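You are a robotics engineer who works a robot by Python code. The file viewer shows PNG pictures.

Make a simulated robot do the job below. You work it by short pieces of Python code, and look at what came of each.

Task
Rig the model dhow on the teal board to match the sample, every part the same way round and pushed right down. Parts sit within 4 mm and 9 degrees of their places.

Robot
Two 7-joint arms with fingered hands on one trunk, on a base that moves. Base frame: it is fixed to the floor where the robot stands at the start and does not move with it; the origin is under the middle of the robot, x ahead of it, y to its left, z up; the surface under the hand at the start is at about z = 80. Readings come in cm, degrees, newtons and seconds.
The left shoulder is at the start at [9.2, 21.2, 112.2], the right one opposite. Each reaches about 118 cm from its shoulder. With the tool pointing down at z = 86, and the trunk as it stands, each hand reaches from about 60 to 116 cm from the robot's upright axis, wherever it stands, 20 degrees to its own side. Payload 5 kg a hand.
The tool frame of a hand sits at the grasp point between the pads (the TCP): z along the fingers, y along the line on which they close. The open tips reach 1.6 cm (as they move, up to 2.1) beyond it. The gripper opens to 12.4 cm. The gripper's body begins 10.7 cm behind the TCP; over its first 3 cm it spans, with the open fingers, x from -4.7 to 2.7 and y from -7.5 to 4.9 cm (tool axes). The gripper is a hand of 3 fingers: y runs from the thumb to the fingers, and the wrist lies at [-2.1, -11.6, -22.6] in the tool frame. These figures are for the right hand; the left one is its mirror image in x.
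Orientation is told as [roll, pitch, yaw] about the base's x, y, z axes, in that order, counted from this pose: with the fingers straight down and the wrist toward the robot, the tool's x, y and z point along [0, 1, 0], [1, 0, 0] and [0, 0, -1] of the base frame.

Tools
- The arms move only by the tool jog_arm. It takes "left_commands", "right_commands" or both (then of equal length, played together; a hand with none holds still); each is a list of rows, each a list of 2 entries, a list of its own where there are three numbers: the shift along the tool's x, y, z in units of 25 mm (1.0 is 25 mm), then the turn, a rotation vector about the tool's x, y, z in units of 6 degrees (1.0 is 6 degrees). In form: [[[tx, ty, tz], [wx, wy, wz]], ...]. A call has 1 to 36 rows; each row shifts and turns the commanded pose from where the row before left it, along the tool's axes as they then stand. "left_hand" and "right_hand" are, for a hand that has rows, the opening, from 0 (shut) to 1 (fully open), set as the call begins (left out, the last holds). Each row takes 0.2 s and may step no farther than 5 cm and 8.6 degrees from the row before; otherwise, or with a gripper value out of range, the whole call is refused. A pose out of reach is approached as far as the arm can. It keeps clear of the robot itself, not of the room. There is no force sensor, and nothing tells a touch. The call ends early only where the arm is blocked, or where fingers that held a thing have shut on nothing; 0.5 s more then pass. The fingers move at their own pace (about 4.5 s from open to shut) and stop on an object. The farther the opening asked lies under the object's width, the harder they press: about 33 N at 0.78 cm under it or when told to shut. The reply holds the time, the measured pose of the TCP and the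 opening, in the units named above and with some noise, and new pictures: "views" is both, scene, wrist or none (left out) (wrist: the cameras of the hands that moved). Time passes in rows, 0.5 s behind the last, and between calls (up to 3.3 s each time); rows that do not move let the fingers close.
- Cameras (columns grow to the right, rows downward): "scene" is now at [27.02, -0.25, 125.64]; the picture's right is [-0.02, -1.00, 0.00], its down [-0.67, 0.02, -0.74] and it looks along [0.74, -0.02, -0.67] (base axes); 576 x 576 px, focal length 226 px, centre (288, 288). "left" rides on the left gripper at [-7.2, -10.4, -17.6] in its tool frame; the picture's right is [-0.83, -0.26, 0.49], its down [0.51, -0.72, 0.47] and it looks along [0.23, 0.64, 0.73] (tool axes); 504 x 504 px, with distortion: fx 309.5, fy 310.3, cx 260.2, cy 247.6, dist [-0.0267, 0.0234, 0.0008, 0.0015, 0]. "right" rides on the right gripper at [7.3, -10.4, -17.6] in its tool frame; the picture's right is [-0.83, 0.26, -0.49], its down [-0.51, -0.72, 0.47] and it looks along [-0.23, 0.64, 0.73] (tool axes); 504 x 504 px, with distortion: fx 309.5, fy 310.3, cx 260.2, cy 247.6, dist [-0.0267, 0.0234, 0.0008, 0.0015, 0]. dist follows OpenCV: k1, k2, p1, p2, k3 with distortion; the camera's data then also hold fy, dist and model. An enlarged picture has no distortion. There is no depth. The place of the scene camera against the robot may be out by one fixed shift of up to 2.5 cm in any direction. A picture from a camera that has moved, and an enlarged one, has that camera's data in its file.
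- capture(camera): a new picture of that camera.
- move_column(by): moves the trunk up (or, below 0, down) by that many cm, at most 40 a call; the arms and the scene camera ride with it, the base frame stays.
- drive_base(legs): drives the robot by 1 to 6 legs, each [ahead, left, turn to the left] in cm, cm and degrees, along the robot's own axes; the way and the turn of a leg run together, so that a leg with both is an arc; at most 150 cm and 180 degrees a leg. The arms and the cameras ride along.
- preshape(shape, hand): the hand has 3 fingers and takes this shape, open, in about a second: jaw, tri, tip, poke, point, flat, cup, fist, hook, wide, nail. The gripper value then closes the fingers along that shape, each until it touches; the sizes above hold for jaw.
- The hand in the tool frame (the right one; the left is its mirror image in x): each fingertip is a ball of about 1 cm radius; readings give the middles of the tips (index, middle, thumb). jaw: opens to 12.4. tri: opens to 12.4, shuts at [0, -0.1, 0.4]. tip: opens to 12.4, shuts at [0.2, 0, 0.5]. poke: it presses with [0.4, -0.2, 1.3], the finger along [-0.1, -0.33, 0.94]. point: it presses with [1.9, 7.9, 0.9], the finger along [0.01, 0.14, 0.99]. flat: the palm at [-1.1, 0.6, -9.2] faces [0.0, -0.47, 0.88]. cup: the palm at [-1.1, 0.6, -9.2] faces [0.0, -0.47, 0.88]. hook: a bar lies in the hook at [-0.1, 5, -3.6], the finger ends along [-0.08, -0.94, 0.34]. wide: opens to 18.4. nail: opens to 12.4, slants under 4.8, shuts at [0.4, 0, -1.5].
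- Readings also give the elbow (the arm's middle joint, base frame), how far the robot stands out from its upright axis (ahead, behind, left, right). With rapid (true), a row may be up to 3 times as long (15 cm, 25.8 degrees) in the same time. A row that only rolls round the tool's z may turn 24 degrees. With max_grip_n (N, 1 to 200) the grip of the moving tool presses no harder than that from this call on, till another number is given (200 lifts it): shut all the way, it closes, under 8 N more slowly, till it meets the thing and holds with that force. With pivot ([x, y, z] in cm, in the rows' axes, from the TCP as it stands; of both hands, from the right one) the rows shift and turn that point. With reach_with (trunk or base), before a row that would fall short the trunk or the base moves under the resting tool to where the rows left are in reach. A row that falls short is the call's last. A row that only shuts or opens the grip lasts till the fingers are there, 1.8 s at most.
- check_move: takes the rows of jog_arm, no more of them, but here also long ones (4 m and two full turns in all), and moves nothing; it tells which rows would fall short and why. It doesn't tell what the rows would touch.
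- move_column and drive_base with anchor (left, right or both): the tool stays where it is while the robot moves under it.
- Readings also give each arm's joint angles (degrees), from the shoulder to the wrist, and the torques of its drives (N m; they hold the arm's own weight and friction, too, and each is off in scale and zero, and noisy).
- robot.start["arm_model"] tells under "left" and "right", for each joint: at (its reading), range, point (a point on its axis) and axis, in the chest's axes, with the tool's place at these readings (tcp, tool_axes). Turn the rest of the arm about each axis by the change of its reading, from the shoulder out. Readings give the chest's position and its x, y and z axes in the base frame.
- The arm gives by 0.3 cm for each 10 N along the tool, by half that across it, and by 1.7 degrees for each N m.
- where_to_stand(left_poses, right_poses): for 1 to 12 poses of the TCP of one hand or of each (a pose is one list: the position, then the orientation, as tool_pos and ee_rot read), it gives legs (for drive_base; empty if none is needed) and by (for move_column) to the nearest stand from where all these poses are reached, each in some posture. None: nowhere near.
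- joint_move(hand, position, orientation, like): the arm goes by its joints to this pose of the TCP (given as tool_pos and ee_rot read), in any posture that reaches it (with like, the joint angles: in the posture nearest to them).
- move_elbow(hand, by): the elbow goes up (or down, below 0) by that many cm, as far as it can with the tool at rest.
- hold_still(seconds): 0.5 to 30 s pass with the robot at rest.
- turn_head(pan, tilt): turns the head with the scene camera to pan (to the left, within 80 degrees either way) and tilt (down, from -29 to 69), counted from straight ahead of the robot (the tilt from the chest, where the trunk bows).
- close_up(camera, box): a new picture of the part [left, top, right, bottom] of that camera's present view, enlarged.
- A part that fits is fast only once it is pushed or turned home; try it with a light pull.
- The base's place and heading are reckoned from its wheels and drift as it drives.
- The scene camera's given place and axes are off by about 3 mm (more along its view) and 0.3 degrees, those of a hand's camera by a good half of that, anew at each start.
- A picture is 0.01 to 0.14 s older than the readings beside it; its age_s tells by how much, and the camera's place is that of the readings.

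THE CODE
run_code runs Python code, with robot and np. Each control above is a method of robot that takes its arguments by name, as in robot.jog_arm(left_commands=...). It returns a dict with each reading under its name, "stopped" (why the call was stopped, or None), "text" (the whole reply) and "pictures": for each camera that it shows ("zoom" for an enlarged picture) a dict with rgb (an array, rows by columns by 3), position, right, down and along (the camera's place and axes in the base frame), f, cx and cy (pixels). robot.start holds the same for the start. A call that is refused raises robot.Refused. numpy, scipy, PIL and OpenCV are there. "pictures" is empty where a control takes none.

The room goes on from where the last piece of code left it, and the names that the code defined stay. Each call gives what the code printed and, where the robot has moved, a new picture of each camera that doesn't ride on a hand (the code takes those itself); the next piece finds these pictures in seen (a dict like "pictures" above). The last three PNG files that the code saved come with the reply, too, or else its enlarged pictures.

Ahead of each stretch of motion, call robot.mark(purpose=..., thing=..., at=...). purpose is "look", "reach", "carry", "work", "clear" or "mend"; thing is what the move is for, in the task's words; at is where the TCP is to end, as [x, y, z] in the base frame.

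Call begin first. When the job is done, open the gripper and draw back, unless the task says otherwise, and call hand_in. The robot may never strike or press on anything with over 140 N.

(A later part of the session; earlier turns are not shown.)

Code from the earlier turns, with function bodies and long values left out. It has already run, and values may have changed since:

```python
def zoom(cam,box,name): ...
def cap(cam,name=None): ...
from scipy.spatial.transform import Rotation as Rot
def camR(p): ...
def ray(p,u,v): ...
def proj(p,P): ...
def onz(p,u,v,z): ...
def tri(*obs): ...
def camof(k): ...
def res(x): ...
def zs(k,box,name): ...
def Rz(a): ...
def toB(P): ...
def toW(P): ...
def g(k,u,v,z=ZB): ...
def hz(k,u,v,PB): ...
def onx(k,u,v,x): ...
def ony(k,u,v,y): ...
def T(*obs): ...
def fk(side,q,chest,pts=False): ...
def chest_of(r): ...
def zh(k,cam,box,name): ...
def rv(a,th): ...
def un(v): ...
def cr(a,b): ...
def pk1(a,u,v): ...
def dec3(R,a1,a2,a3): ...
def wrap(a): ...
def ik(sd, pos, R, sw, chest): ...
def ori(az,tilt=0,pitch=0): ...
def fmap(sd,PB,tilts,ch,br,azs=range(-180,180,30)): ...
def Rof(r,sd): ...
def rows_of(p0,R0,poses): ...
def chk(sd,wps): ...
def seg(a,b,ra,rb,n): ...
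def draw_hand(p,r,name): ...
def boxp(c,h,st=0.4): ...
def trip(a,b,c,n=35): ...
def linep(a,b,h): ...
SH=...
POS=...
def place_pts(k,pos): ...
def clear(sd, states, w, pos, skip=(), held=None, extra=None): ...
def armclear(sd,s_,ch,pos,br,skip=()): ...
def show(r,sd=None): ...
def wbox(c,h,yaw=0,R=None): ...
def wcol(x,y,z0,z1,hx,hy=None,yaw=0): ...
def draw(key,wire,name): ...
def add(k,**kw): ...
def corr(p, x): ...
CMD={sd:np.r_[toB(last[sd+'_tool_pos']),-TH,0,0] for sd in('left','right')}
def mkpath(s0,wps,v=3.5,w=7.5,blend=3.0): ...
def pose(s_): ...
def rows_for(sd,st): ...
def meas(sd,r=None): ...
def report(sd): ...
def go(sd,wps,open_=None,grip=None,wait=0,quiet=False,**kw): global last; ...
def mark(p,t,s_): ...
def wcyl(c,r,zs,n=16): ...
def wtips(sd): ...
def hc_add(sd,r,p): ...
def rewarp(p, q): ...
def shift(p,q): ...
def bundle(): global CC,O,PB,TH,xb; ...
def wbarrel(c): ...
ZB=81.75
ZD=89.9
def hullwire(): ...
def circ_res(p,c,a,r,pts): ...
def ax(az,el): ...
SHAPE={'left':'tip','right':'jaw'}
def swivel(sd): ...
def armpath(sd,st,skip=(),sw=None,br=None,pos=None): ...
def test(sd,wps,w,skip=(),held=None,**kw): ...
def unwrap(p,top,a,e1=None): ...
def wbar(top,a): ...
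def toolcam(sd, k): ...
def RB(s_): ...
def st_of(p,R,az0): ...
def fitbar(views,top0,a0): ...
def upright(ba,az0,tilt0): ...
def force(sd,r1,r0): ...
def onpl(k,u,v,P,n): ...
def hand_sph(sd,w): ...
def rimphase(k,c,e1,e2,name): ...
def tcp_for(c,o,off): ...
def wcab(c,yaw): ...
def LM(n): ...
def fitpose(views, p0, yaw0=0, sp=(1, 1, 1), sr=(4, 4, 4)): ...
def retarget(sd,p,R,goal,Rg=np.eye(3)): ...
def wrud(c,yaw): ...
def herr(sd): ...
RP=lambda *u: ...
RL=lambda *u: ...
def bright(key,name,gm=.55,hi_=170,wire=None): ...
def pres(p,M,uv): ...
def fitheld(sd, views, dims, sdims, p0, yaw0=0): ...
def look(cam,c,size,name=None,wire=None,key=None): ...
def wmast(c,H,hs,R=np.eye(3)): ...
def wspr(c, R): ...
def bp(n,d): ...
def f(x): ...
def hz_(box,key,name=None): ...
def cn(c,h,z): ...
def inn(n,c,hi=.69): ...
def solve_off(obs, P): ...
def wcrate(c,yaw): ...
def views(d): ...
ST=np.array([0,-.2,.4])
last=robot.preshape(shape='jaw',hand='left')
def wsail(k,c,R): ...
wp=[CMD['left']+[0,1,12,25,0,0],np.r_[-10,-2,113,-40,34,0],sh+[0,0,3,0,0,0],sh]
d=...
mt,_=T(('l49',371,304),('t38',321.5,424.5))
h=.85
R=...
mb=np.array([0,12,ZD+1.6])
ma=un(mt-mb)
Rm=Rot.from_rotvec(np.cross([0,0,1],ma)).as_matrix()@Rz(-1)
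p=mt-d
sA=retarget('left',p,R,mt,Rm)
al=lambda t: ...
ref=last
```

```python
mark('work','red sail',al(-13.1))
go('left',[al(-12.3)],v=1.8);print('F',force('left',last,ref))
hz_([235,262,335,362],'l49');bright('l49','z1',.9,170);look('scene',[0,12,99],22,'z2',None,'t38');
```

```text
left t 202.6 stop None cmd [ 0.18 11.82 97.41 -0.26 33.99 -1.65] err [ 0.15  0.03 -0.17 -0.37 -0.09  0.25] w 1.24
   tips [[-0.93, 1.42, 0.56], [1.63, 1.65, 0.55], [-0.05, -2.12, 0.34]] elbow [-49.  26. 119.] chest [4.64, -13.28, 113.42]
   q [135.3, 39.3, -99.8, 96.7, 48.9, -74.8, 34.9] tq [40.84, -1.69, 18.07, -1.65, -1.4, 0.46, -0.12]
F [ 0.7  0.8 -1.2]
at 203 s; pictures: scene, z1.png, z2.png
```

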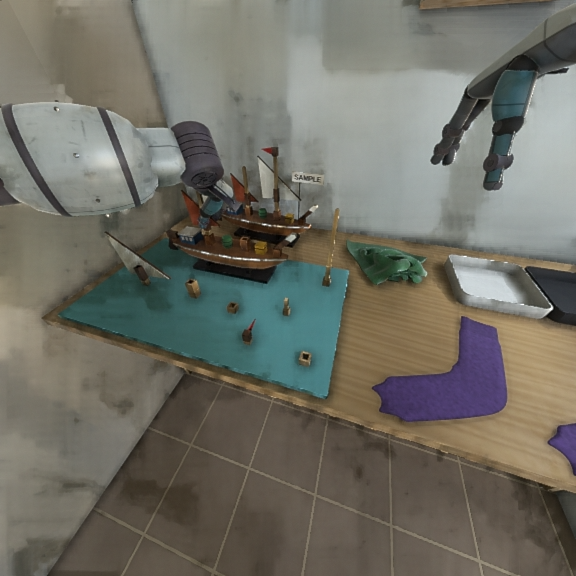

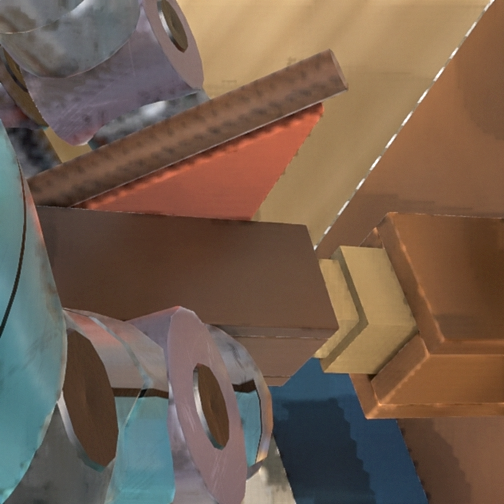

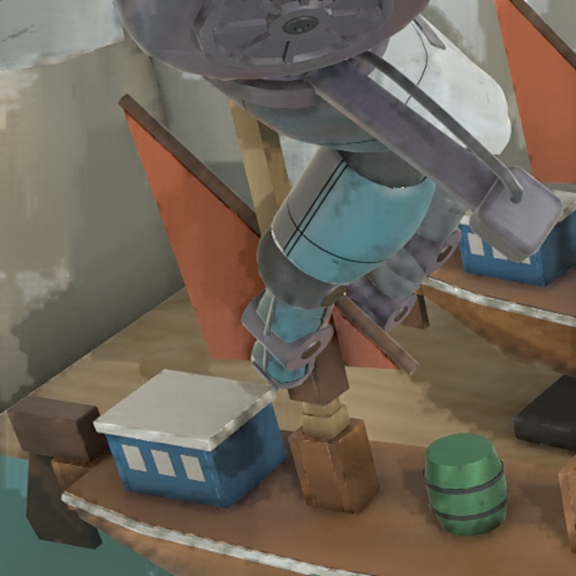

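```python
ref=last
go('left',[al(-13.25)],v=.8);print('F',force('left',last,ref))
hz_([235,262,335,362],'l49');bright('l49','z1',.9,170)
POS['red']=([0,12,ZD+4],0);zt=RB(CMD['left'])[:,2]
s_=al(-12.95);wp=[s_-np.r_[zt*7,0,0,0],[0,-2,108,0,18,0]]
mark('clear','red sail',wp[-1])
go('left',[s_],open_=4.4,v=.8,wait=5,quiet=True)
test('left',wp,4.4,[],blend=3)
go('left',wp,quiet=True)
SH['main']=boxp([0,0,11.7],[.55,.55,11.7]);MT=np.array([-.2,-.25,.42])
s0=tcp_for([1.03,-24.98,ZB+21.2],[0,0],MT)
mark('reach','tall mast',s0)
last=robot.preshape(shape='tip',hand='left');SHAPE['left']='tip'
w=wmast([1,-25,ZB],23.4,6.7)+wcol(1,-25,ZB,ZB+2,1.09)
look('scene',[0,12,99],22,'z2',None,'t38');look('scene',[1,-25,94],24,'z3',w,'t40');
wp=[s0+[0,2,7,0,0,0],s0+[0,0,2.6,0,0,0]];test('left',wp,6,[],blend=4)
```

```text
left t 203.5 stop None cmd [ 0.19 11.83 96.46 -0.26 33.99 -1.65] err [ 0.12 -0.02  0.02 -0.27 -0.09 -0.05] w 1.24
   tips [[-0.93, 1.42, 0.56], [1.63, 1.65, 0.55], [0.15, -2.11, 0.39]] elbow [-49.  26. 119.] chest [4.58, -13.3, 113.43]
   q [134.7, 39.5, -99.8, 96.8, 48.3, -74.5, 35.2] tq [37.73, -1.93, 16.26, -1.08, -0.99, 0.22, -0.09]
F [ 0.5 -0.5  2.9]
8 rows; every row is in reach {'hull': 3.5, 'mizzen': 1.4, 'red': 1.0} 
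   arm ('swivel', (8, 8, 8, 8), array([144.,  32., -95.,  95.,  69., -78.,  41.]), array([-46.,  21., 126.]), {})
10 rows; every row is in reach {'main': 2.2} 
   arm ('swivel', (3, 3, 3, 3), array([137.,  18., -86.,  92.,  71., -77.,  59.]), array([-37.,  12., 123.]), {})
at 208 s; pictures: scene, z1.png, z2.png, z3.png
```

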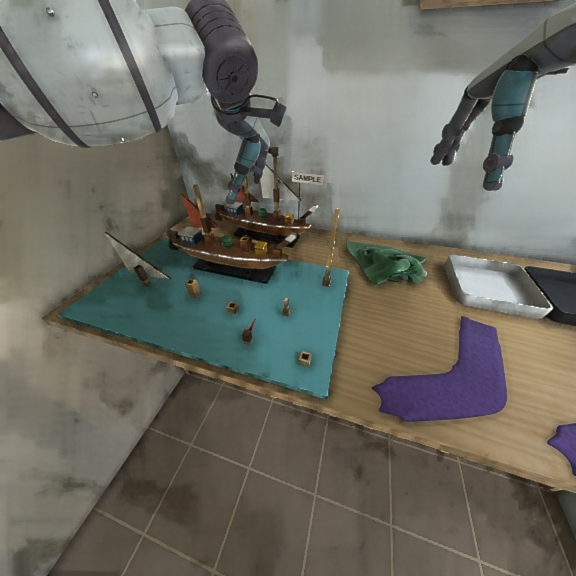

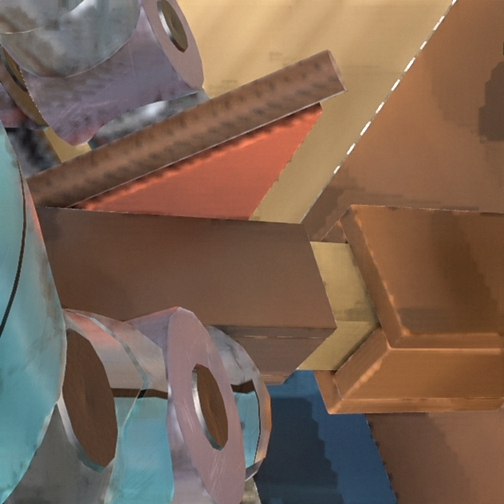

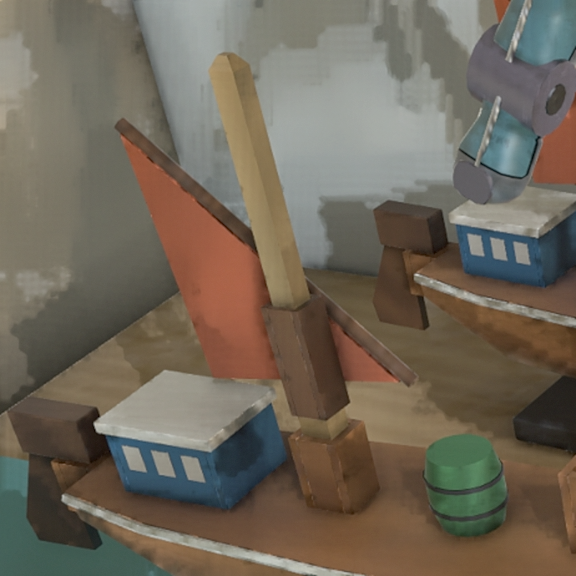

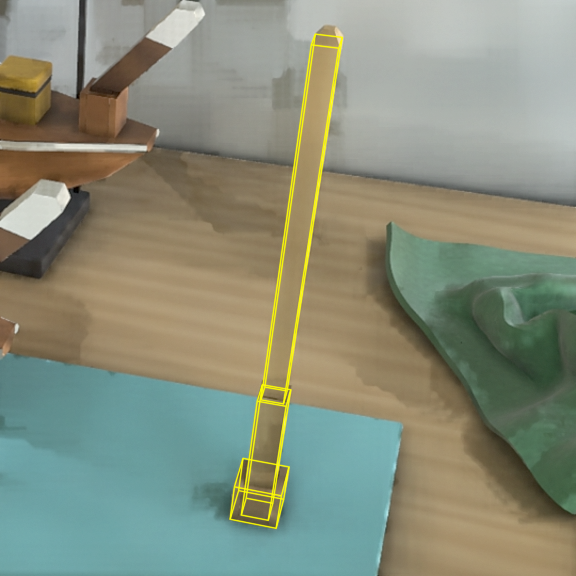

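```python
go('left',wp,open_=3.8,blend=4,wait=4);e=herr('left')
w=wmast([1.03,-24.98,ZB],23.4,6.7)+wcol(1,-25,ZB,ZB+2,1.09)+wtips('left')
look('left',[1,-25,103],8,'z1',w,'l42');look('scene',[1,-25,105],9,'z2',w,'t31');cap('right','z3');
```

```text
left t 211.2 stop None cmd [  1.28 -24.78 105.97   0.     0.     0.  ] err [ 0.01 -0.12 -0.25 -0.12  0.1   0.2 ] w 3.97
   tips [[-0.08, 2.76, 0.45], [1.28, -0.46, -5.65], [0.01, -2.99, 0.4]] elbow [-37.  12. 121.] chest [4.49, -13.4, 113.23]
   q [135.5, 17.6, -84.7, 91.8, 69.8, -78.0, 58.2] tq [41.42, 2.35, 18.31, -1.82, -0.95, 0.59, -0.26]
hand error [ 0.25 -0.24 -0.11] [ 0.01 -0.12 -0.25]
at 211 s; pictures: scene, z1.png, z2.png, z3.png
```

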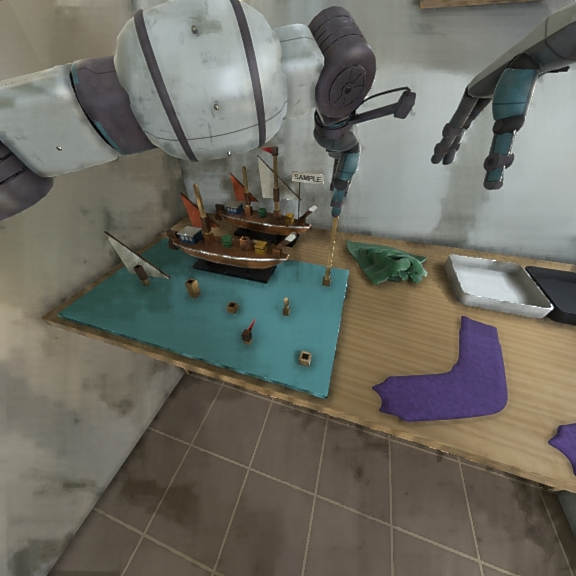

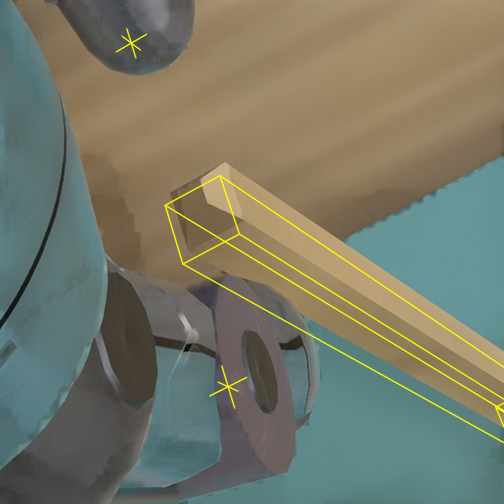

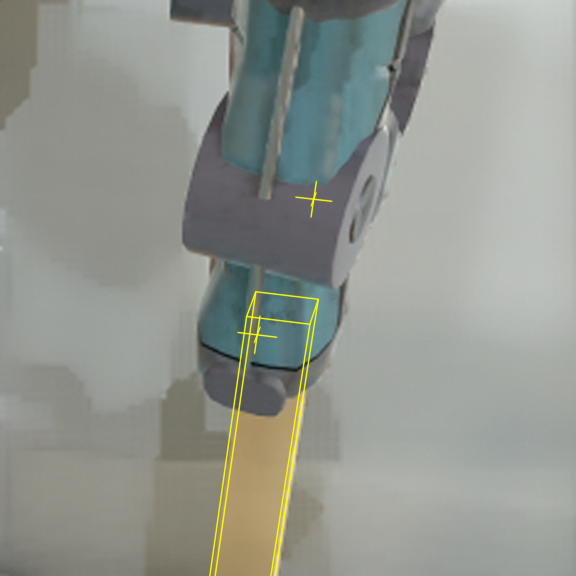

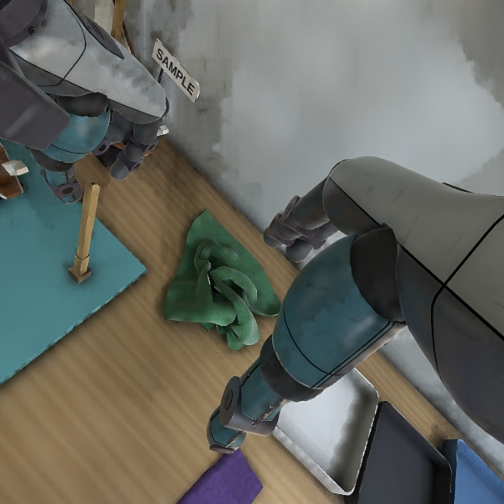

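```python
go('left',[s0+[-.05,.18,.15,0,0,0]],v=2.5,open_=2.6,quiet=True)
go('left',[],open_=0,grip=9,wait=4)
hz_([235,280,295,340],'m0','z1')
s1=np.array([.2,.18,ZD+.15+21.75,0,0,0]);mark('carry','tall mast',s1)
go('left',[CMD['left']+[0,0,1.2,0,0,0]],v=.8)
hz_([235,280,295,340],'m1','z2');look('scene',[1,-25,94],26,'z3',None,'t31');
```

```text
left t 214.4 stop None cmd [  1.23 -24.6  103.52   0.     0.     0.  ] err [ 0.01 -0.   -0.07 -0.02  0.1   0.1 ] w 0.68
   tips [[-0.42, 1.06, 0.5], [1.31, -0.5, -6.82], [-0.08, -1.44, 0.26]] elbow [-37.  12. 120.] chest [4.62, -13.39, 113.41]
   q [134.2, 18.2, -86.1, 93.1, 68.3, -76.7, 59.4] tq [42.21, 2.17, 18.36, -1.47, -1.08, 0.62, -0.24]
left t 215.5 stop None cmd [  1.23 -24.6  104.72   0.     0.     0.  ] err [-0.01  0.01 -0.1  -0.02  0.1   0.1 ] w 0.68
   tips [[-0.42, 1.06, 0.5], [1.31, -0.27, -7.07], [-0.08, -1.44, 0.26]] elbow [-37.  13. 121.] chest [4.62, -13.39, 113.41]
   q [134.7, 18.1, -85.4, 92.7, 69.0, -77.3, 58.8] tq [43.23, 0.23, 18.4, -2.1, -0.99, 0.63, -0.21]
at 216 s; pictures: scene, z1.png, z2.png, z3.png
```

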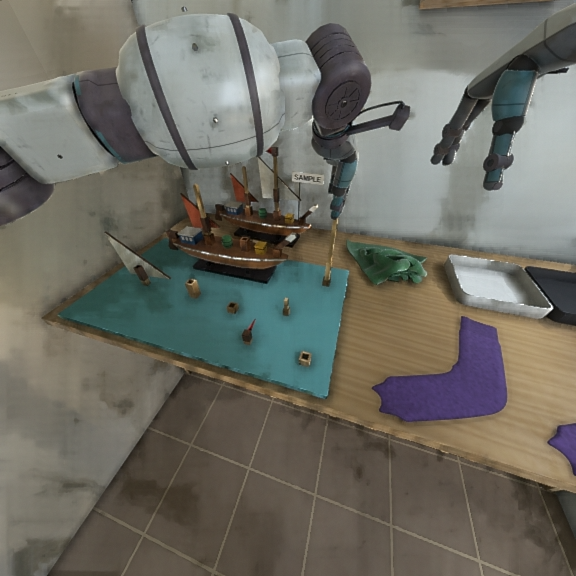

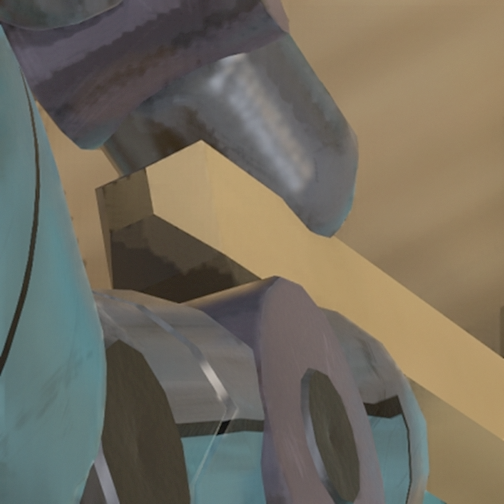

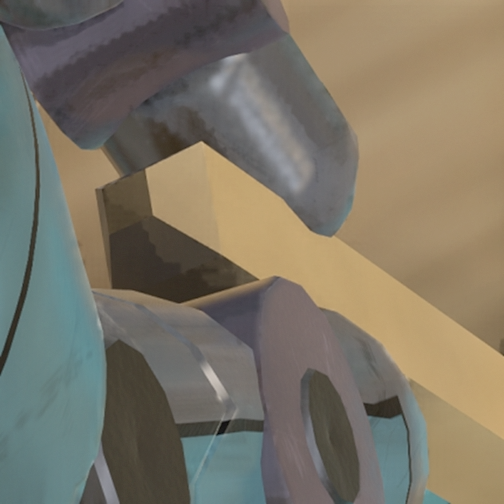

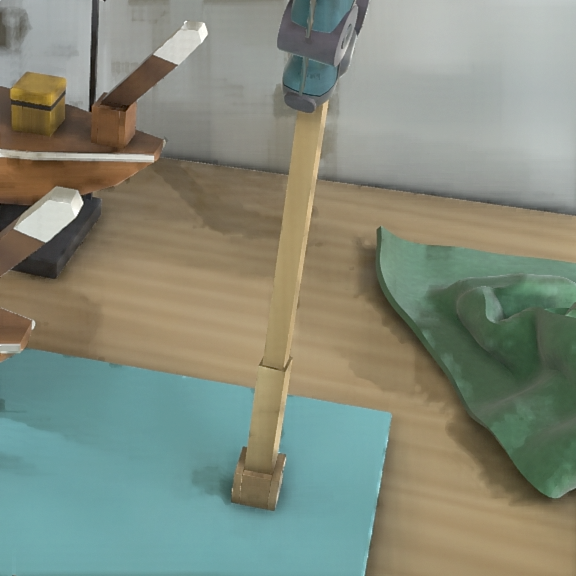

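```python
heldp=(place_pts('main',POS)+[0,0,1.2]-CMD['left'][:3])@RB(CMD['left'])
wp=[CMD['left']+[0,0,6,0,0,0],[-4.5,-18,118.5],s1+[0,0,7.5,0,0,0],s1+[0,0,4.3,0,0,0]]
test('left',wp,1.2,['main'],held=heldp,blend=4,v=3)
go('left',wp,blend=4,v=3)
hz_([235,280,295,340],'m1','z1');look('left',[0,0,96.3],7,'z2',None,'l45');look('scene',[0,0,96.8],10.5,'z3',None,'t33');
```

```text
16 rows; every row is in reach {'held-table': 2.1, 'held-hull': 0.9, 'held-crate': 3.4, 'held-bowsprit': 2.2} 
   arm ('swivel', (1, 1, 1, 1), array([145.,  36., -89.,  86.,  86., -73.,  34.]), array([-49.,  23., 127.]), {})
left t 219.2 stop None cmd [  0.2    0.18 116.1    0.     0.     0.  ] err [ 0.24  0.05 -0.17 -0.12  0.2   0.2 ] w 0.54
   tips [[-0.42, 1.06, 0.5], [1.31, -0.27, -7.07], [-0.04, -1.48, 0.34]] elbow [-47.  23. 123.] chest [4.6, -13.38, 113.44]
   q [138.3, 35.5, -78.7, 86.0, 79.8, -79.1, 33.4] tq [41.9, -2.26, 17.32, -1.53, -0.49, 0.89, -0.3]
at 219 s; pictures: scene, z1.png, z2.png, z3.png
```

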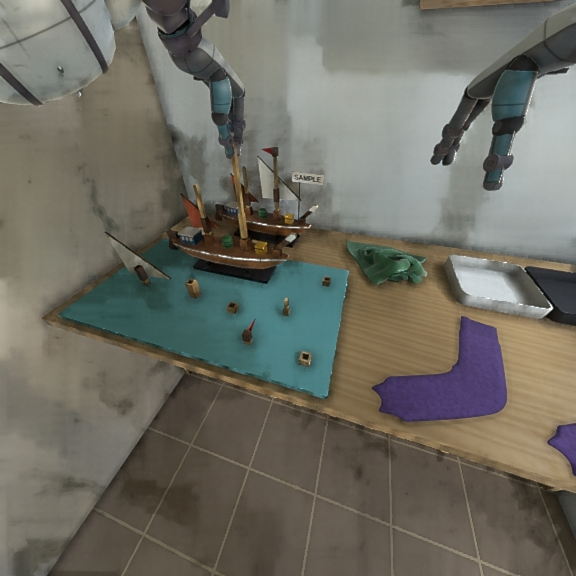

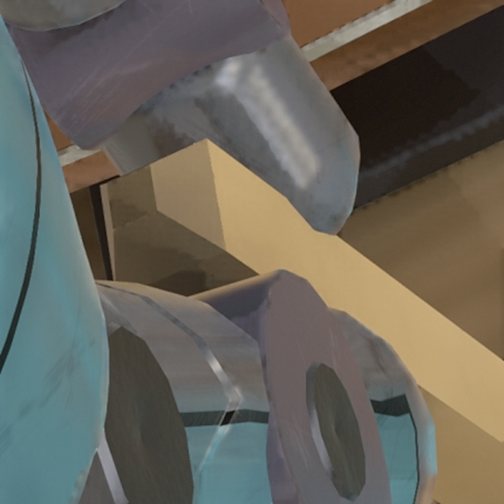

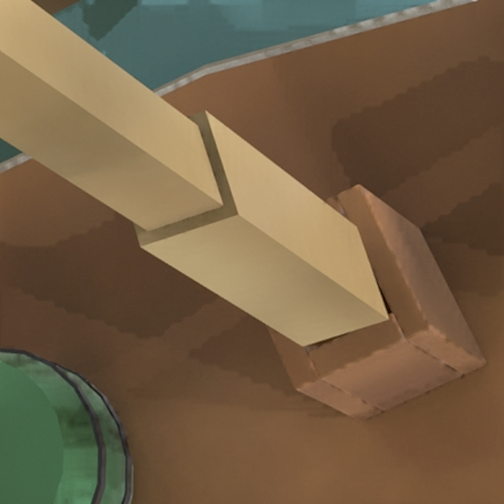

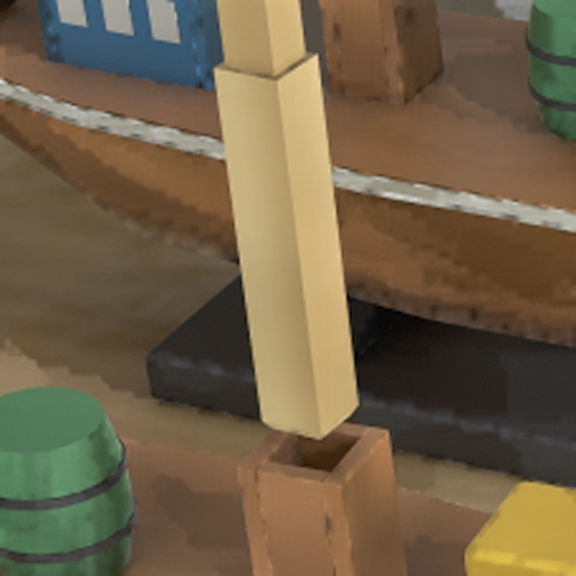

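```python
def views(d):
    h,hs,Ht,hi=d
    return [('m1','l45',[(cn('FF',.5,Ht),(207,139)),(cn('NF',.5,Ht),(224,249)),(cn('FA',.5,Ht),(100,184))],[]),
    ('t33','l45',[(cn('NA',h,0),(261,425)),(cn('NF',h,0),(320,440)),(cn('FF',h,0),(359,406)),(cn('NA',h,hs),(215,68)),(cn('NF',h,hs),(277,79)),(cn('FF',h,hs),(318,53))],[(inn('main','NA',hi),(267,462)),(inn('main','NF',hi),(331,473)),(inn('main','FF',hi),(360,436)),('mainNA',(238,470)),('mainFF',(389,430))]),
    ('l45','l45',[(cn('NF',h,0),(389,319)),(cn('FF',h,0),(354,223)),(cn('NA',h,0),(303,347)),(cn('NF',h,hs),(238,211)),(cn('FF',h,hs),(206,110)),(cn('NA',h,hs),(141,247))],[('mainNA',(297,390)),('mainFF',(359,183)),('mainNFb',(486,363)),('mainNAb',(367,420))])]
p,R=fitheld('left',views,[.65,6.7,22.9,.69],[.03,.3,.3,.02],[0,0,94.3])
s1=retarget('left',p,R,[0,0,ZD]);print(s1);ref=last
assert np.abs(s1[:2]-CMD['left'][:2]).max()<1 and np.abs(s1[3:]).max()<12
go('left',[s1+[0,0,3.57+.27,0,0,0]],v=.6,w=3);print('F',force('left',last,ref))
look('left',[0,0,93.6],3.8,'z2',None,'l45');look('scene',[0,0,93.6],4,'z3',None,'t33');
```

```text
pos [-0.24 -0.16 94.35] rot [-0.08  1.41 -6.16] +- [0.03 0.02 0.04 0.14 0.19 0.57] dims [ 0.66  6.9  23.04  0.68] cam [-0.   -0.01  0.02 -0.07 -0.19 -0.16] max res 3.5 46 rms 0.81
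[ -0.14   0.33 111.65   6.16   0.    -1.41]
left t 220.6 stop None cmd [ -0.14   0.33 115.49   6.16   0.    -1.41] err [ 0.08 -0.03 -0.08 -0.18 -0.1  -0.09] w 0.54
   tips [[-0.42, 1.06, 0.5], [1.31, -0.27, -7.07], [-0.04, -1.48, 0.34]] elbow [-47.  24. 123.] chest [4.61, -13.38, 113.44]
   q [138.4, 36.4, -79.5, 89.1, 75.9, -79.8, 41.5] tq [40.84, -2.7, 17.34, -1.33, -0.73, 0.93, -0.32]
F [-1.1 -0.5  0.5]
at 221 s; pictures: scene, z2.png, z3.png
```

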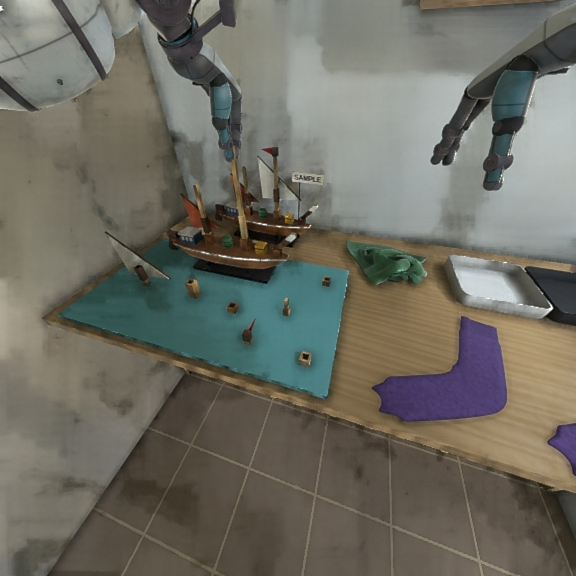

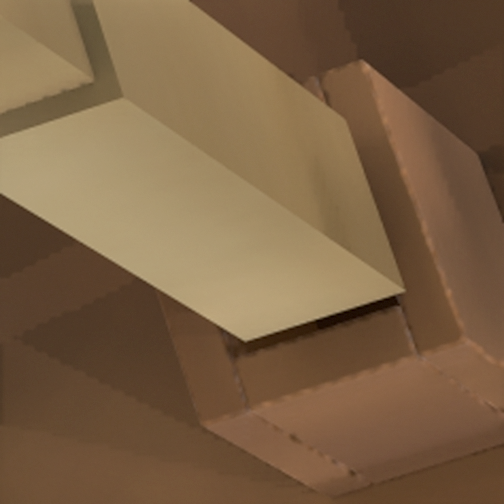

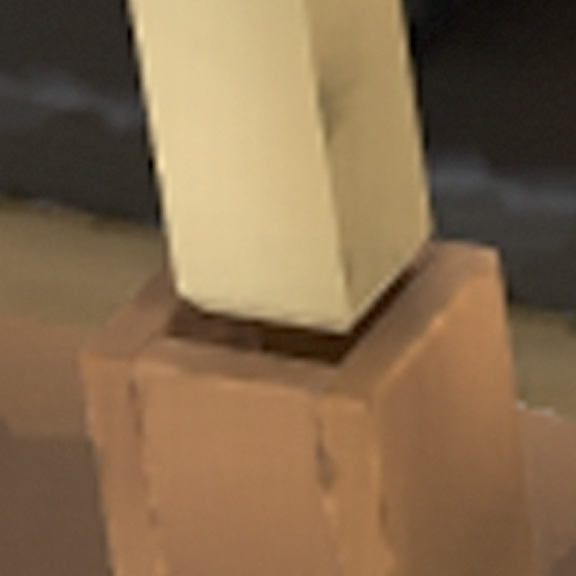

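```python
d=solve_off([('l45',[(346,119),(246,342)],[(201,426),(362,58)]),('t33',[(179,298),(432,233)],[(80,353),(499,250),(160,335),(432,263)])],[0,0,93.5])
s1=s1+np.r_[d[:2],0,0,0,0]
go('left',[s1+[0,0,3.82,0,0,0],s1+[0,0,3.2,0,0,0]],v=.3,blend=.02);print('F',force('left',last,ref))
look('left',[0,0,93.6],4.5,'z2',None,'l45');look('scene',[0,0,94],6,'z3',None,'t33');
```

```text
move [ 0.05  0.19 -0.33] res [ 2.12 -2.04 -2.58  0.18]
left t 221.9 stop None cmd [ -0.09   0.52 114.85   6.16   0.    -1.41] err [ 0.08 -0.1  -0.13 -0.18  0.1   0.01] w 0.54
   tips [[-0.42, 1.06, 0.5], [1.31, -0.27, -7.07], [-0.04, -1.48, 0.34]] elbow [-47.  24. 122.] chest [4.61, -13.39, 113.43]
   q [137.9, 36.5, -79.6, 89.2, 75.5, -79.5, 41.4] tq [40.75, -2.78, 16.75, -2.16, -0.65, 0.92, -0.27]
F [-1.3 -0.3  1.3]
at 222 s; pictures: scene, z2.png, z3.png
```

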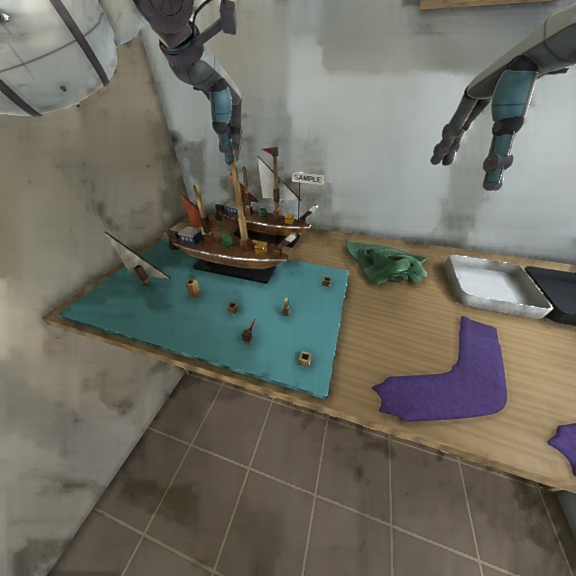

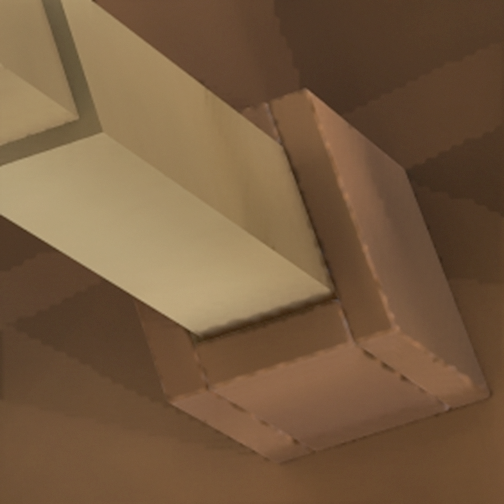

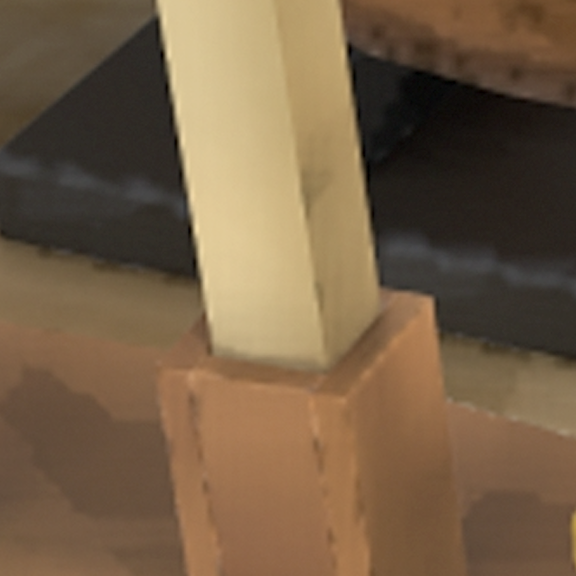

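```python
mark('work','tall mast',s1)
go('left',[s1+[0,0,-.2,0,0,0]],v=1.0);print('F',force('left',last,ref))
POS['main']=([0,0,ZD+.15],0)
look('scene',[0,0,94.5],9,'z1',wcol(0,0,ZD+3.57,ZD+7.0,.65),'t33');
look('scene',[-14,26,90],20,'z2',wsail('white',[-15,27,83.8],np.eye(3)),'t41');look('scene',[-15,27,85.5],8,'z3',wsail('white',[-15,27,83.8],np.eye(3)),'t42');
SHAPE['left']='jaw'
for t in(34,40):
    s0=tcp_for([-15,26.95,86.2],[0,t],ST);s1w=tcp_for([0,-.05,ZD+7+2.4],[0,t],ST)
    for s_ in(s0,s1w,s1w+[0,0,18,0,0,0]): print(t,s_,clear('left',[s_],3.6,POS,[]),armpath('left',[s_]))
SHAPE['left']='tip'
```

```text
left t 223.7 stop None cmd [ -0.09   0.52 111.45   6.16   0.    -1.41] err [ 0.07 -0.03  0.05 -0.18 -0.    0.01] w 0.57
   tips [[-0.24, 1.08, 0.47], [1.31, -0.27, -7.07], [-0.04, -1.48, 0.34]] elbow [-48.  25. 121.] chest [4.56, -13.3, 113.33]
   q [136.5, 37.6, -81.2, 91.4, 74.2, -77.3, 43.0] tq [37.94, -1.48, 15.74, -0.71, -0.65, 0.57, -0.32]
F [-1.2 -1.   3.6]
34 [-14.8   26.73  86.53   0.    34.     0.  ] {'table': 2.9, 'white': 0.7} ('swivel', (-5, -5, -5, -5), array([108.,  63., -77., 111.,  37., -72.,  24.]), array([-67.,  34., 106.]), {})
34 [ 0.2  -0.27 99.63  0.   34.    0.  ] {'main': 1.0} ('swivel', (-5, -5, -5, -5), array([125.,  30., -82.,  98.,  43., -93.,  34.]), array([-42.,  20., 113.]), {})
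34 [  0.2   -0.27 117.63   0.    34.     0.  ] {'main': 3.1} ('swivel', (-5, -5, -5, -5), array([138.,  26., -78.,  90.,  54., -98.,  25.]), array([-42.,  18., 123.]), {})
40 [-14.8   26.69  86.51   0.    40.     0.  ] {'table': 2.8, 'white': 0.7} ('swivel', (-5, -5, -5, -5), array([107.,  62., -77., 112.,  31., -76.,  24.]), array([-66.,  34., 105.]), {})
40 [ 0.2  -0.31 99.61  0.   40.    0.  ] {'main': 1.0} ('swivel', (-5, -5, -5, -5), array([124.,  28., -83.,  98.,  38., -97.,  32.]), array([-41.,  19., 113.]), {})
40 [  0.2   -0.31 117.61   0.    40.     0.  ] {'main': 3.0} ('swivel', (-5, -5, -5, -5), array([ 137.,   25.,  -78.,   91.,   48., -101.,   23.]), array([-41.,  17., 123.]), {})
at 224 s; pictures: scene, z1.png, z2.png, z3.png
```

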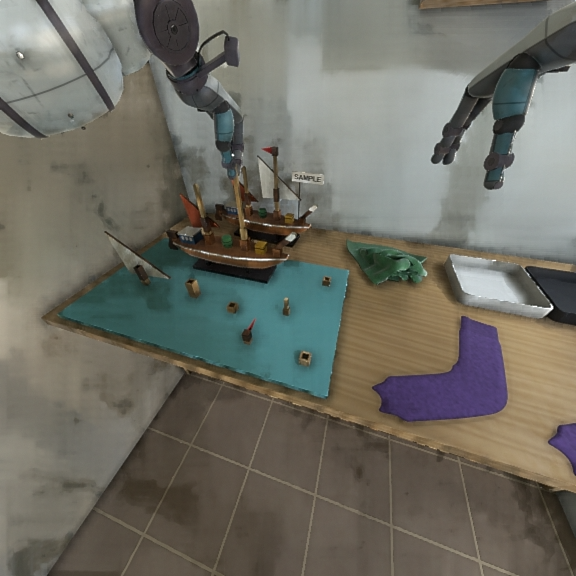

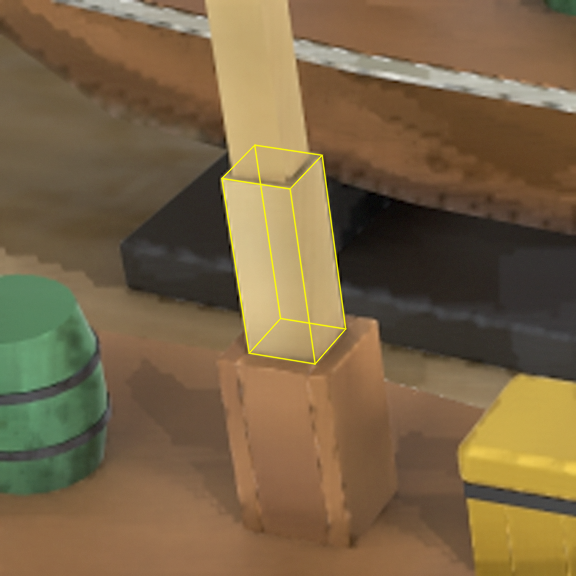

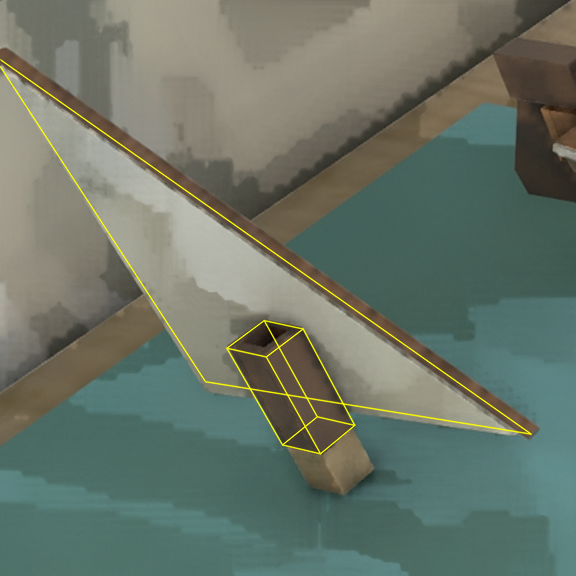

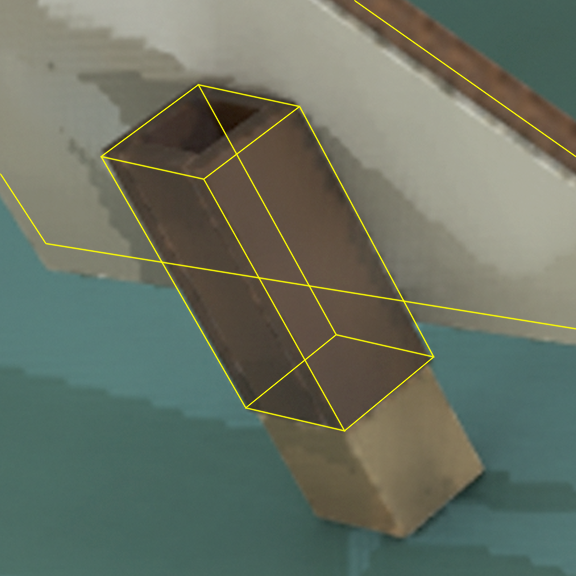

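```python
mark('clear','tall mast',[-9,3,118])
go('left',[CMD['left']+[0,0,.25,0,0,0]],open_=3.4,v=.8,wait=4,quiet=True)
wp=[CMD['left']+[0,0,6.5,0,0,0],[-10,4,118,3,10,0]];test('left',wp,3.4,[],blend=2.5)
go('left',wp,blend=2.5,quiet=True)
s0=tcp_for([-15,26.97,86.2],[0,36],np.array([0,-.33,.4]));zt=RB(s0)[:,2]
mark('reach','white sail',s0)
last=robot.preshape(shape='jaw',hand='left');SHAPE['left']='jaw'
wp=[s0-np.r_[zt*18,0,0,0],s0-np.r_[zt*7.5,0,0,0]];test('left',wp,12.4,[],blend=5)
```

```text
8 rows; every row is in reach {'main': 1.0} 
   arm ('swivel', (-5, -5, -5, -5), array([144.,  45., -81., 102.,  77., -88.,  38.]), array([-54.,  27., 125.]), {})
12 rows; every row is in reach {'hull': 2.3, 'cabin': 3.6, 'mizzen': 3.9} 
   arm ('swivel', (-5, -5, -5, -5), array([116.,  61., -80., 115.,  39., -80.,  25.]), array([-64.,  33., 109.]), {})
at 228 s; pictures: scene
```

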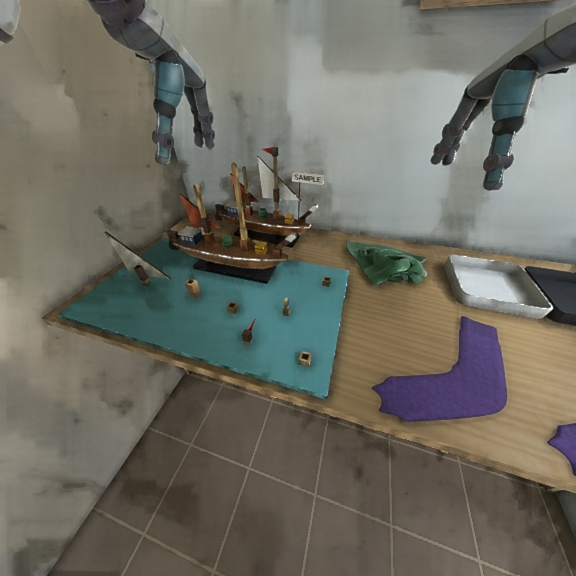

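```python
wp=[s0-np.r_[zt*18,0,0,0],s0-np.r_[zt*4,0,0,0]]
go('left',wp,open_=4.8,blend=5,wait=2);e=herr('left')
w=wsail('white',[-15,27,83.8],np.eye(3))+wtips('left')
look('left',[-15,26.5,87.5],10,'z1',w,'l48');look('scene',[-15,26,88],13,'z2',w,'t37');
```

```text
left t 232.3 stop None cmd [-14.67  24.38  89.76   0.    36.     0.  ] err [ 0.23 -0.02 -0.11 -0.02  0.2   0.  ] w 4.88
   tips [[-0.75, 3.31, 0.52], [1.65, 3.38, 0.42], [-0.01, -3.5, 0.29]] elbow [-65.  34. 114.] chest [4.5, -13.4, 113.71]
   q [127.3, 61.5, -98.2, 112.7, 39.7, -71.9, 31.4] tq [32.1, -1.9, 17.52, 1.05, -1.24, 0.12, -0.12]
hand error [ 0.14 -0.15 -0.08] [ 0.23 -0.02 -0.11]
at 232 s; pictures: scene, z1.png, z2.png
```

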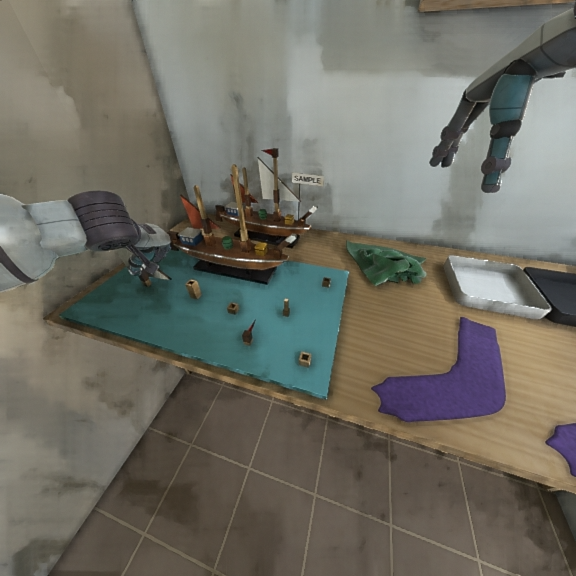

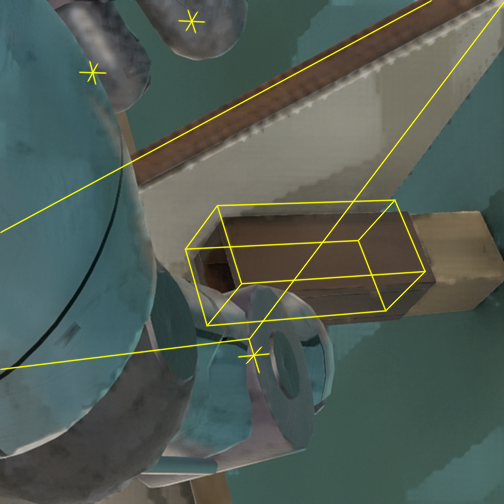

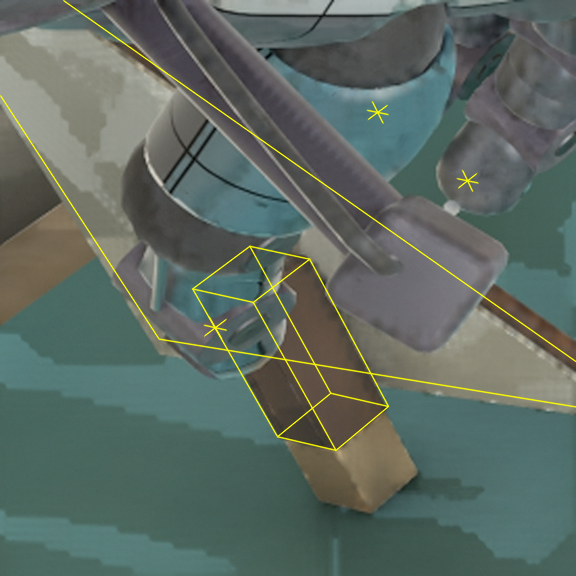

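```python
e[3:]=0
go('left',[s0-e+[-.1,.06,-.12,0,0,0]],v=2.5,open_=4.0,quiet=True)
go('left',[],open_=0,grip=11,wait=4)
hz_([225,255,325,355],'m0','z1')
assert 0.8<last['left_width']<2.2
s1=tcp_for([-.12,0,ZD+7+2.4],[0,36],np.array([0,-.33,.4]))
mark('carry','white sail',s1);ref=last
go('left',[CMD['left']+[0,0,4.5,0,0,0]],v=1.3);print('F',force('left',last,ref))
hz_([225,255,325,355],'m1','z2');look('scene',[-15,26,92],20,'z3',None,'t37');
POS['white']=([-15,27,88.3],0);heldp=(place_pts('white',POS)-CMD['left'][:3])@RB(CMD['left'])
HT=ZD+.15+23.6
sh=s1+[0,0,HT+1.0-(ZD+7),0,0,0]
wp=[CMD['left']+[1,-3,14,0,0,0],np.r_[-7,4,120,0,36,0],sh+[0,0,3,0,0,0],sh]
test('left',wp,1.8,['white'],held=heldp,blend=4)
```

```text
left t 236.1 stop None cmd [-14.96  26.88  86.5    0.    36.     0.  ] err [ 0.19 -0.01 -0.02 -0.02  0.1   0.  ] w 1.46
   tips [[-0.9, 1.42, 0.45], [1.56, 1.46, 0.54], [0.0, -2.18, 0.27]] elbow [-66.  34. 112.] chest [4.5, -13.4, 113.71]
   q [124.4, 63.0, -98.6, 110.7, 37.4, -68.0, 31.0] tq [31.03, 0.64, 17.52, 0.94, -1.36, 0.26, -0.08]
left t 237.6 stop None cmd [-14.96  26.88  91.     0.    36.     0.  ] err [ 0.21 -0.05 -0.1  -0.02  0.1   0.  ] w 1.46
   tips [[-0.9, 1.42, 0.45], [1.56, 1.46, 0.54], [0.0, -2.18, 0.27]] elbow [-67.  34. 114.] chest [4.47, -13.36, 113.56]
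   q [128.6, 63.4, -97.8, 111.4, 41.6, -70.2, 28.1] tq [32.15, -1.89, 17.99, 0.33, -1.35, 0.21, -0.14]
F [ 0.6  0.5 -1. ]
17 rows; every row is in reach {'main': 2.3, 'held-main': 1.2} 
   arm ('swivel', (4, 4, 4, 4), array([144.,  27., -88.,  91.,  58., -94.,  28.]), array([-43.,  18., 127.]), {})
at 238 s; pictures: scene, z1.png, z2.png, z3.png
```

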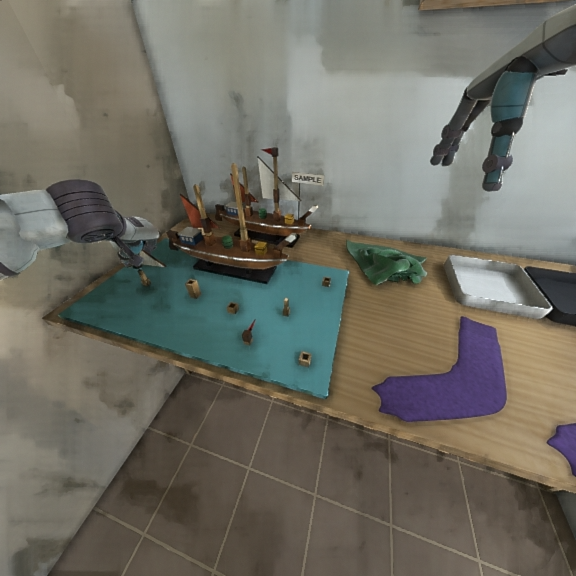

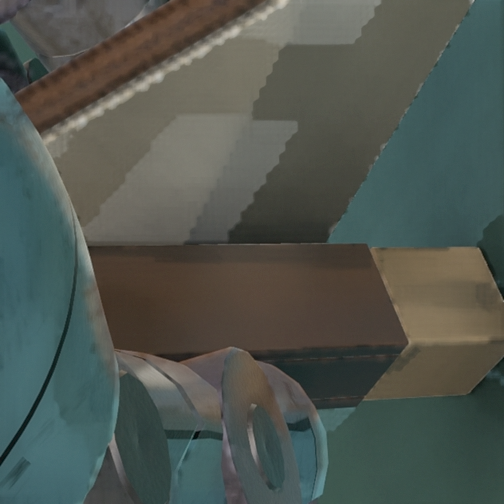

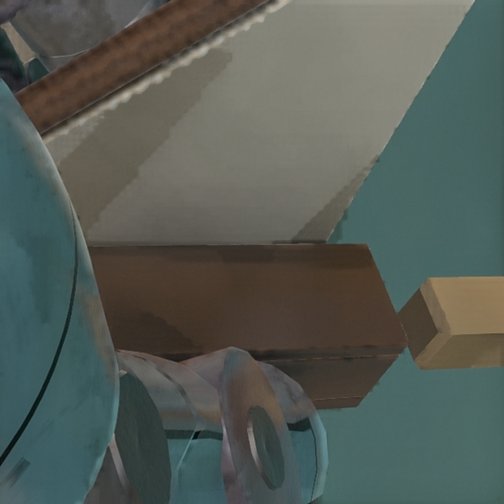

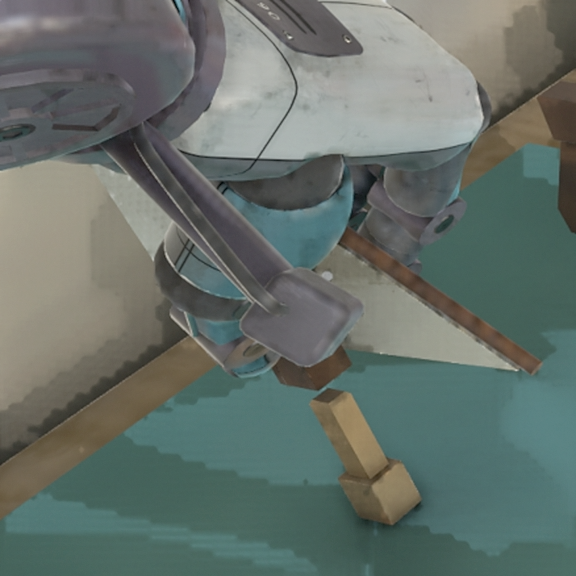

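```python
go('left',wp,blend=4);print(swivel('left'))
hz_([235,262,335,362],'l49');bright('l49','z1',.9,170);look('scene',[0,0,114.4],6,key='t38');bright('t38','z2',.9,200);look('scene',[0,-1,120],24,'z3',None,'t39');
```

```text
left t 241.5 stop None cmd [  0.21  -0.24 117.37   0.    36.     0.  ] err [ 0.13  0.09 -0.08 -0.02  0.    0.  ] w 1.46
   tips [[-0.9, 1.42, 0.45], [1.56, 1.46, 0.54], [0.0, -2.18, 0.27]] elbow [-43.  18. 128.] chest [4.5, -13.4, 113.76]
   q [144.3, 26.9, -88.6, 90.5, 58.7, -92.8, 28.7] tq [41.33, -0.53, 16.66, -3.11, -1.48, 0.16, -0.14]
5
at 241 s; pictures: scene, z1.png, z2.png, z3.png
```

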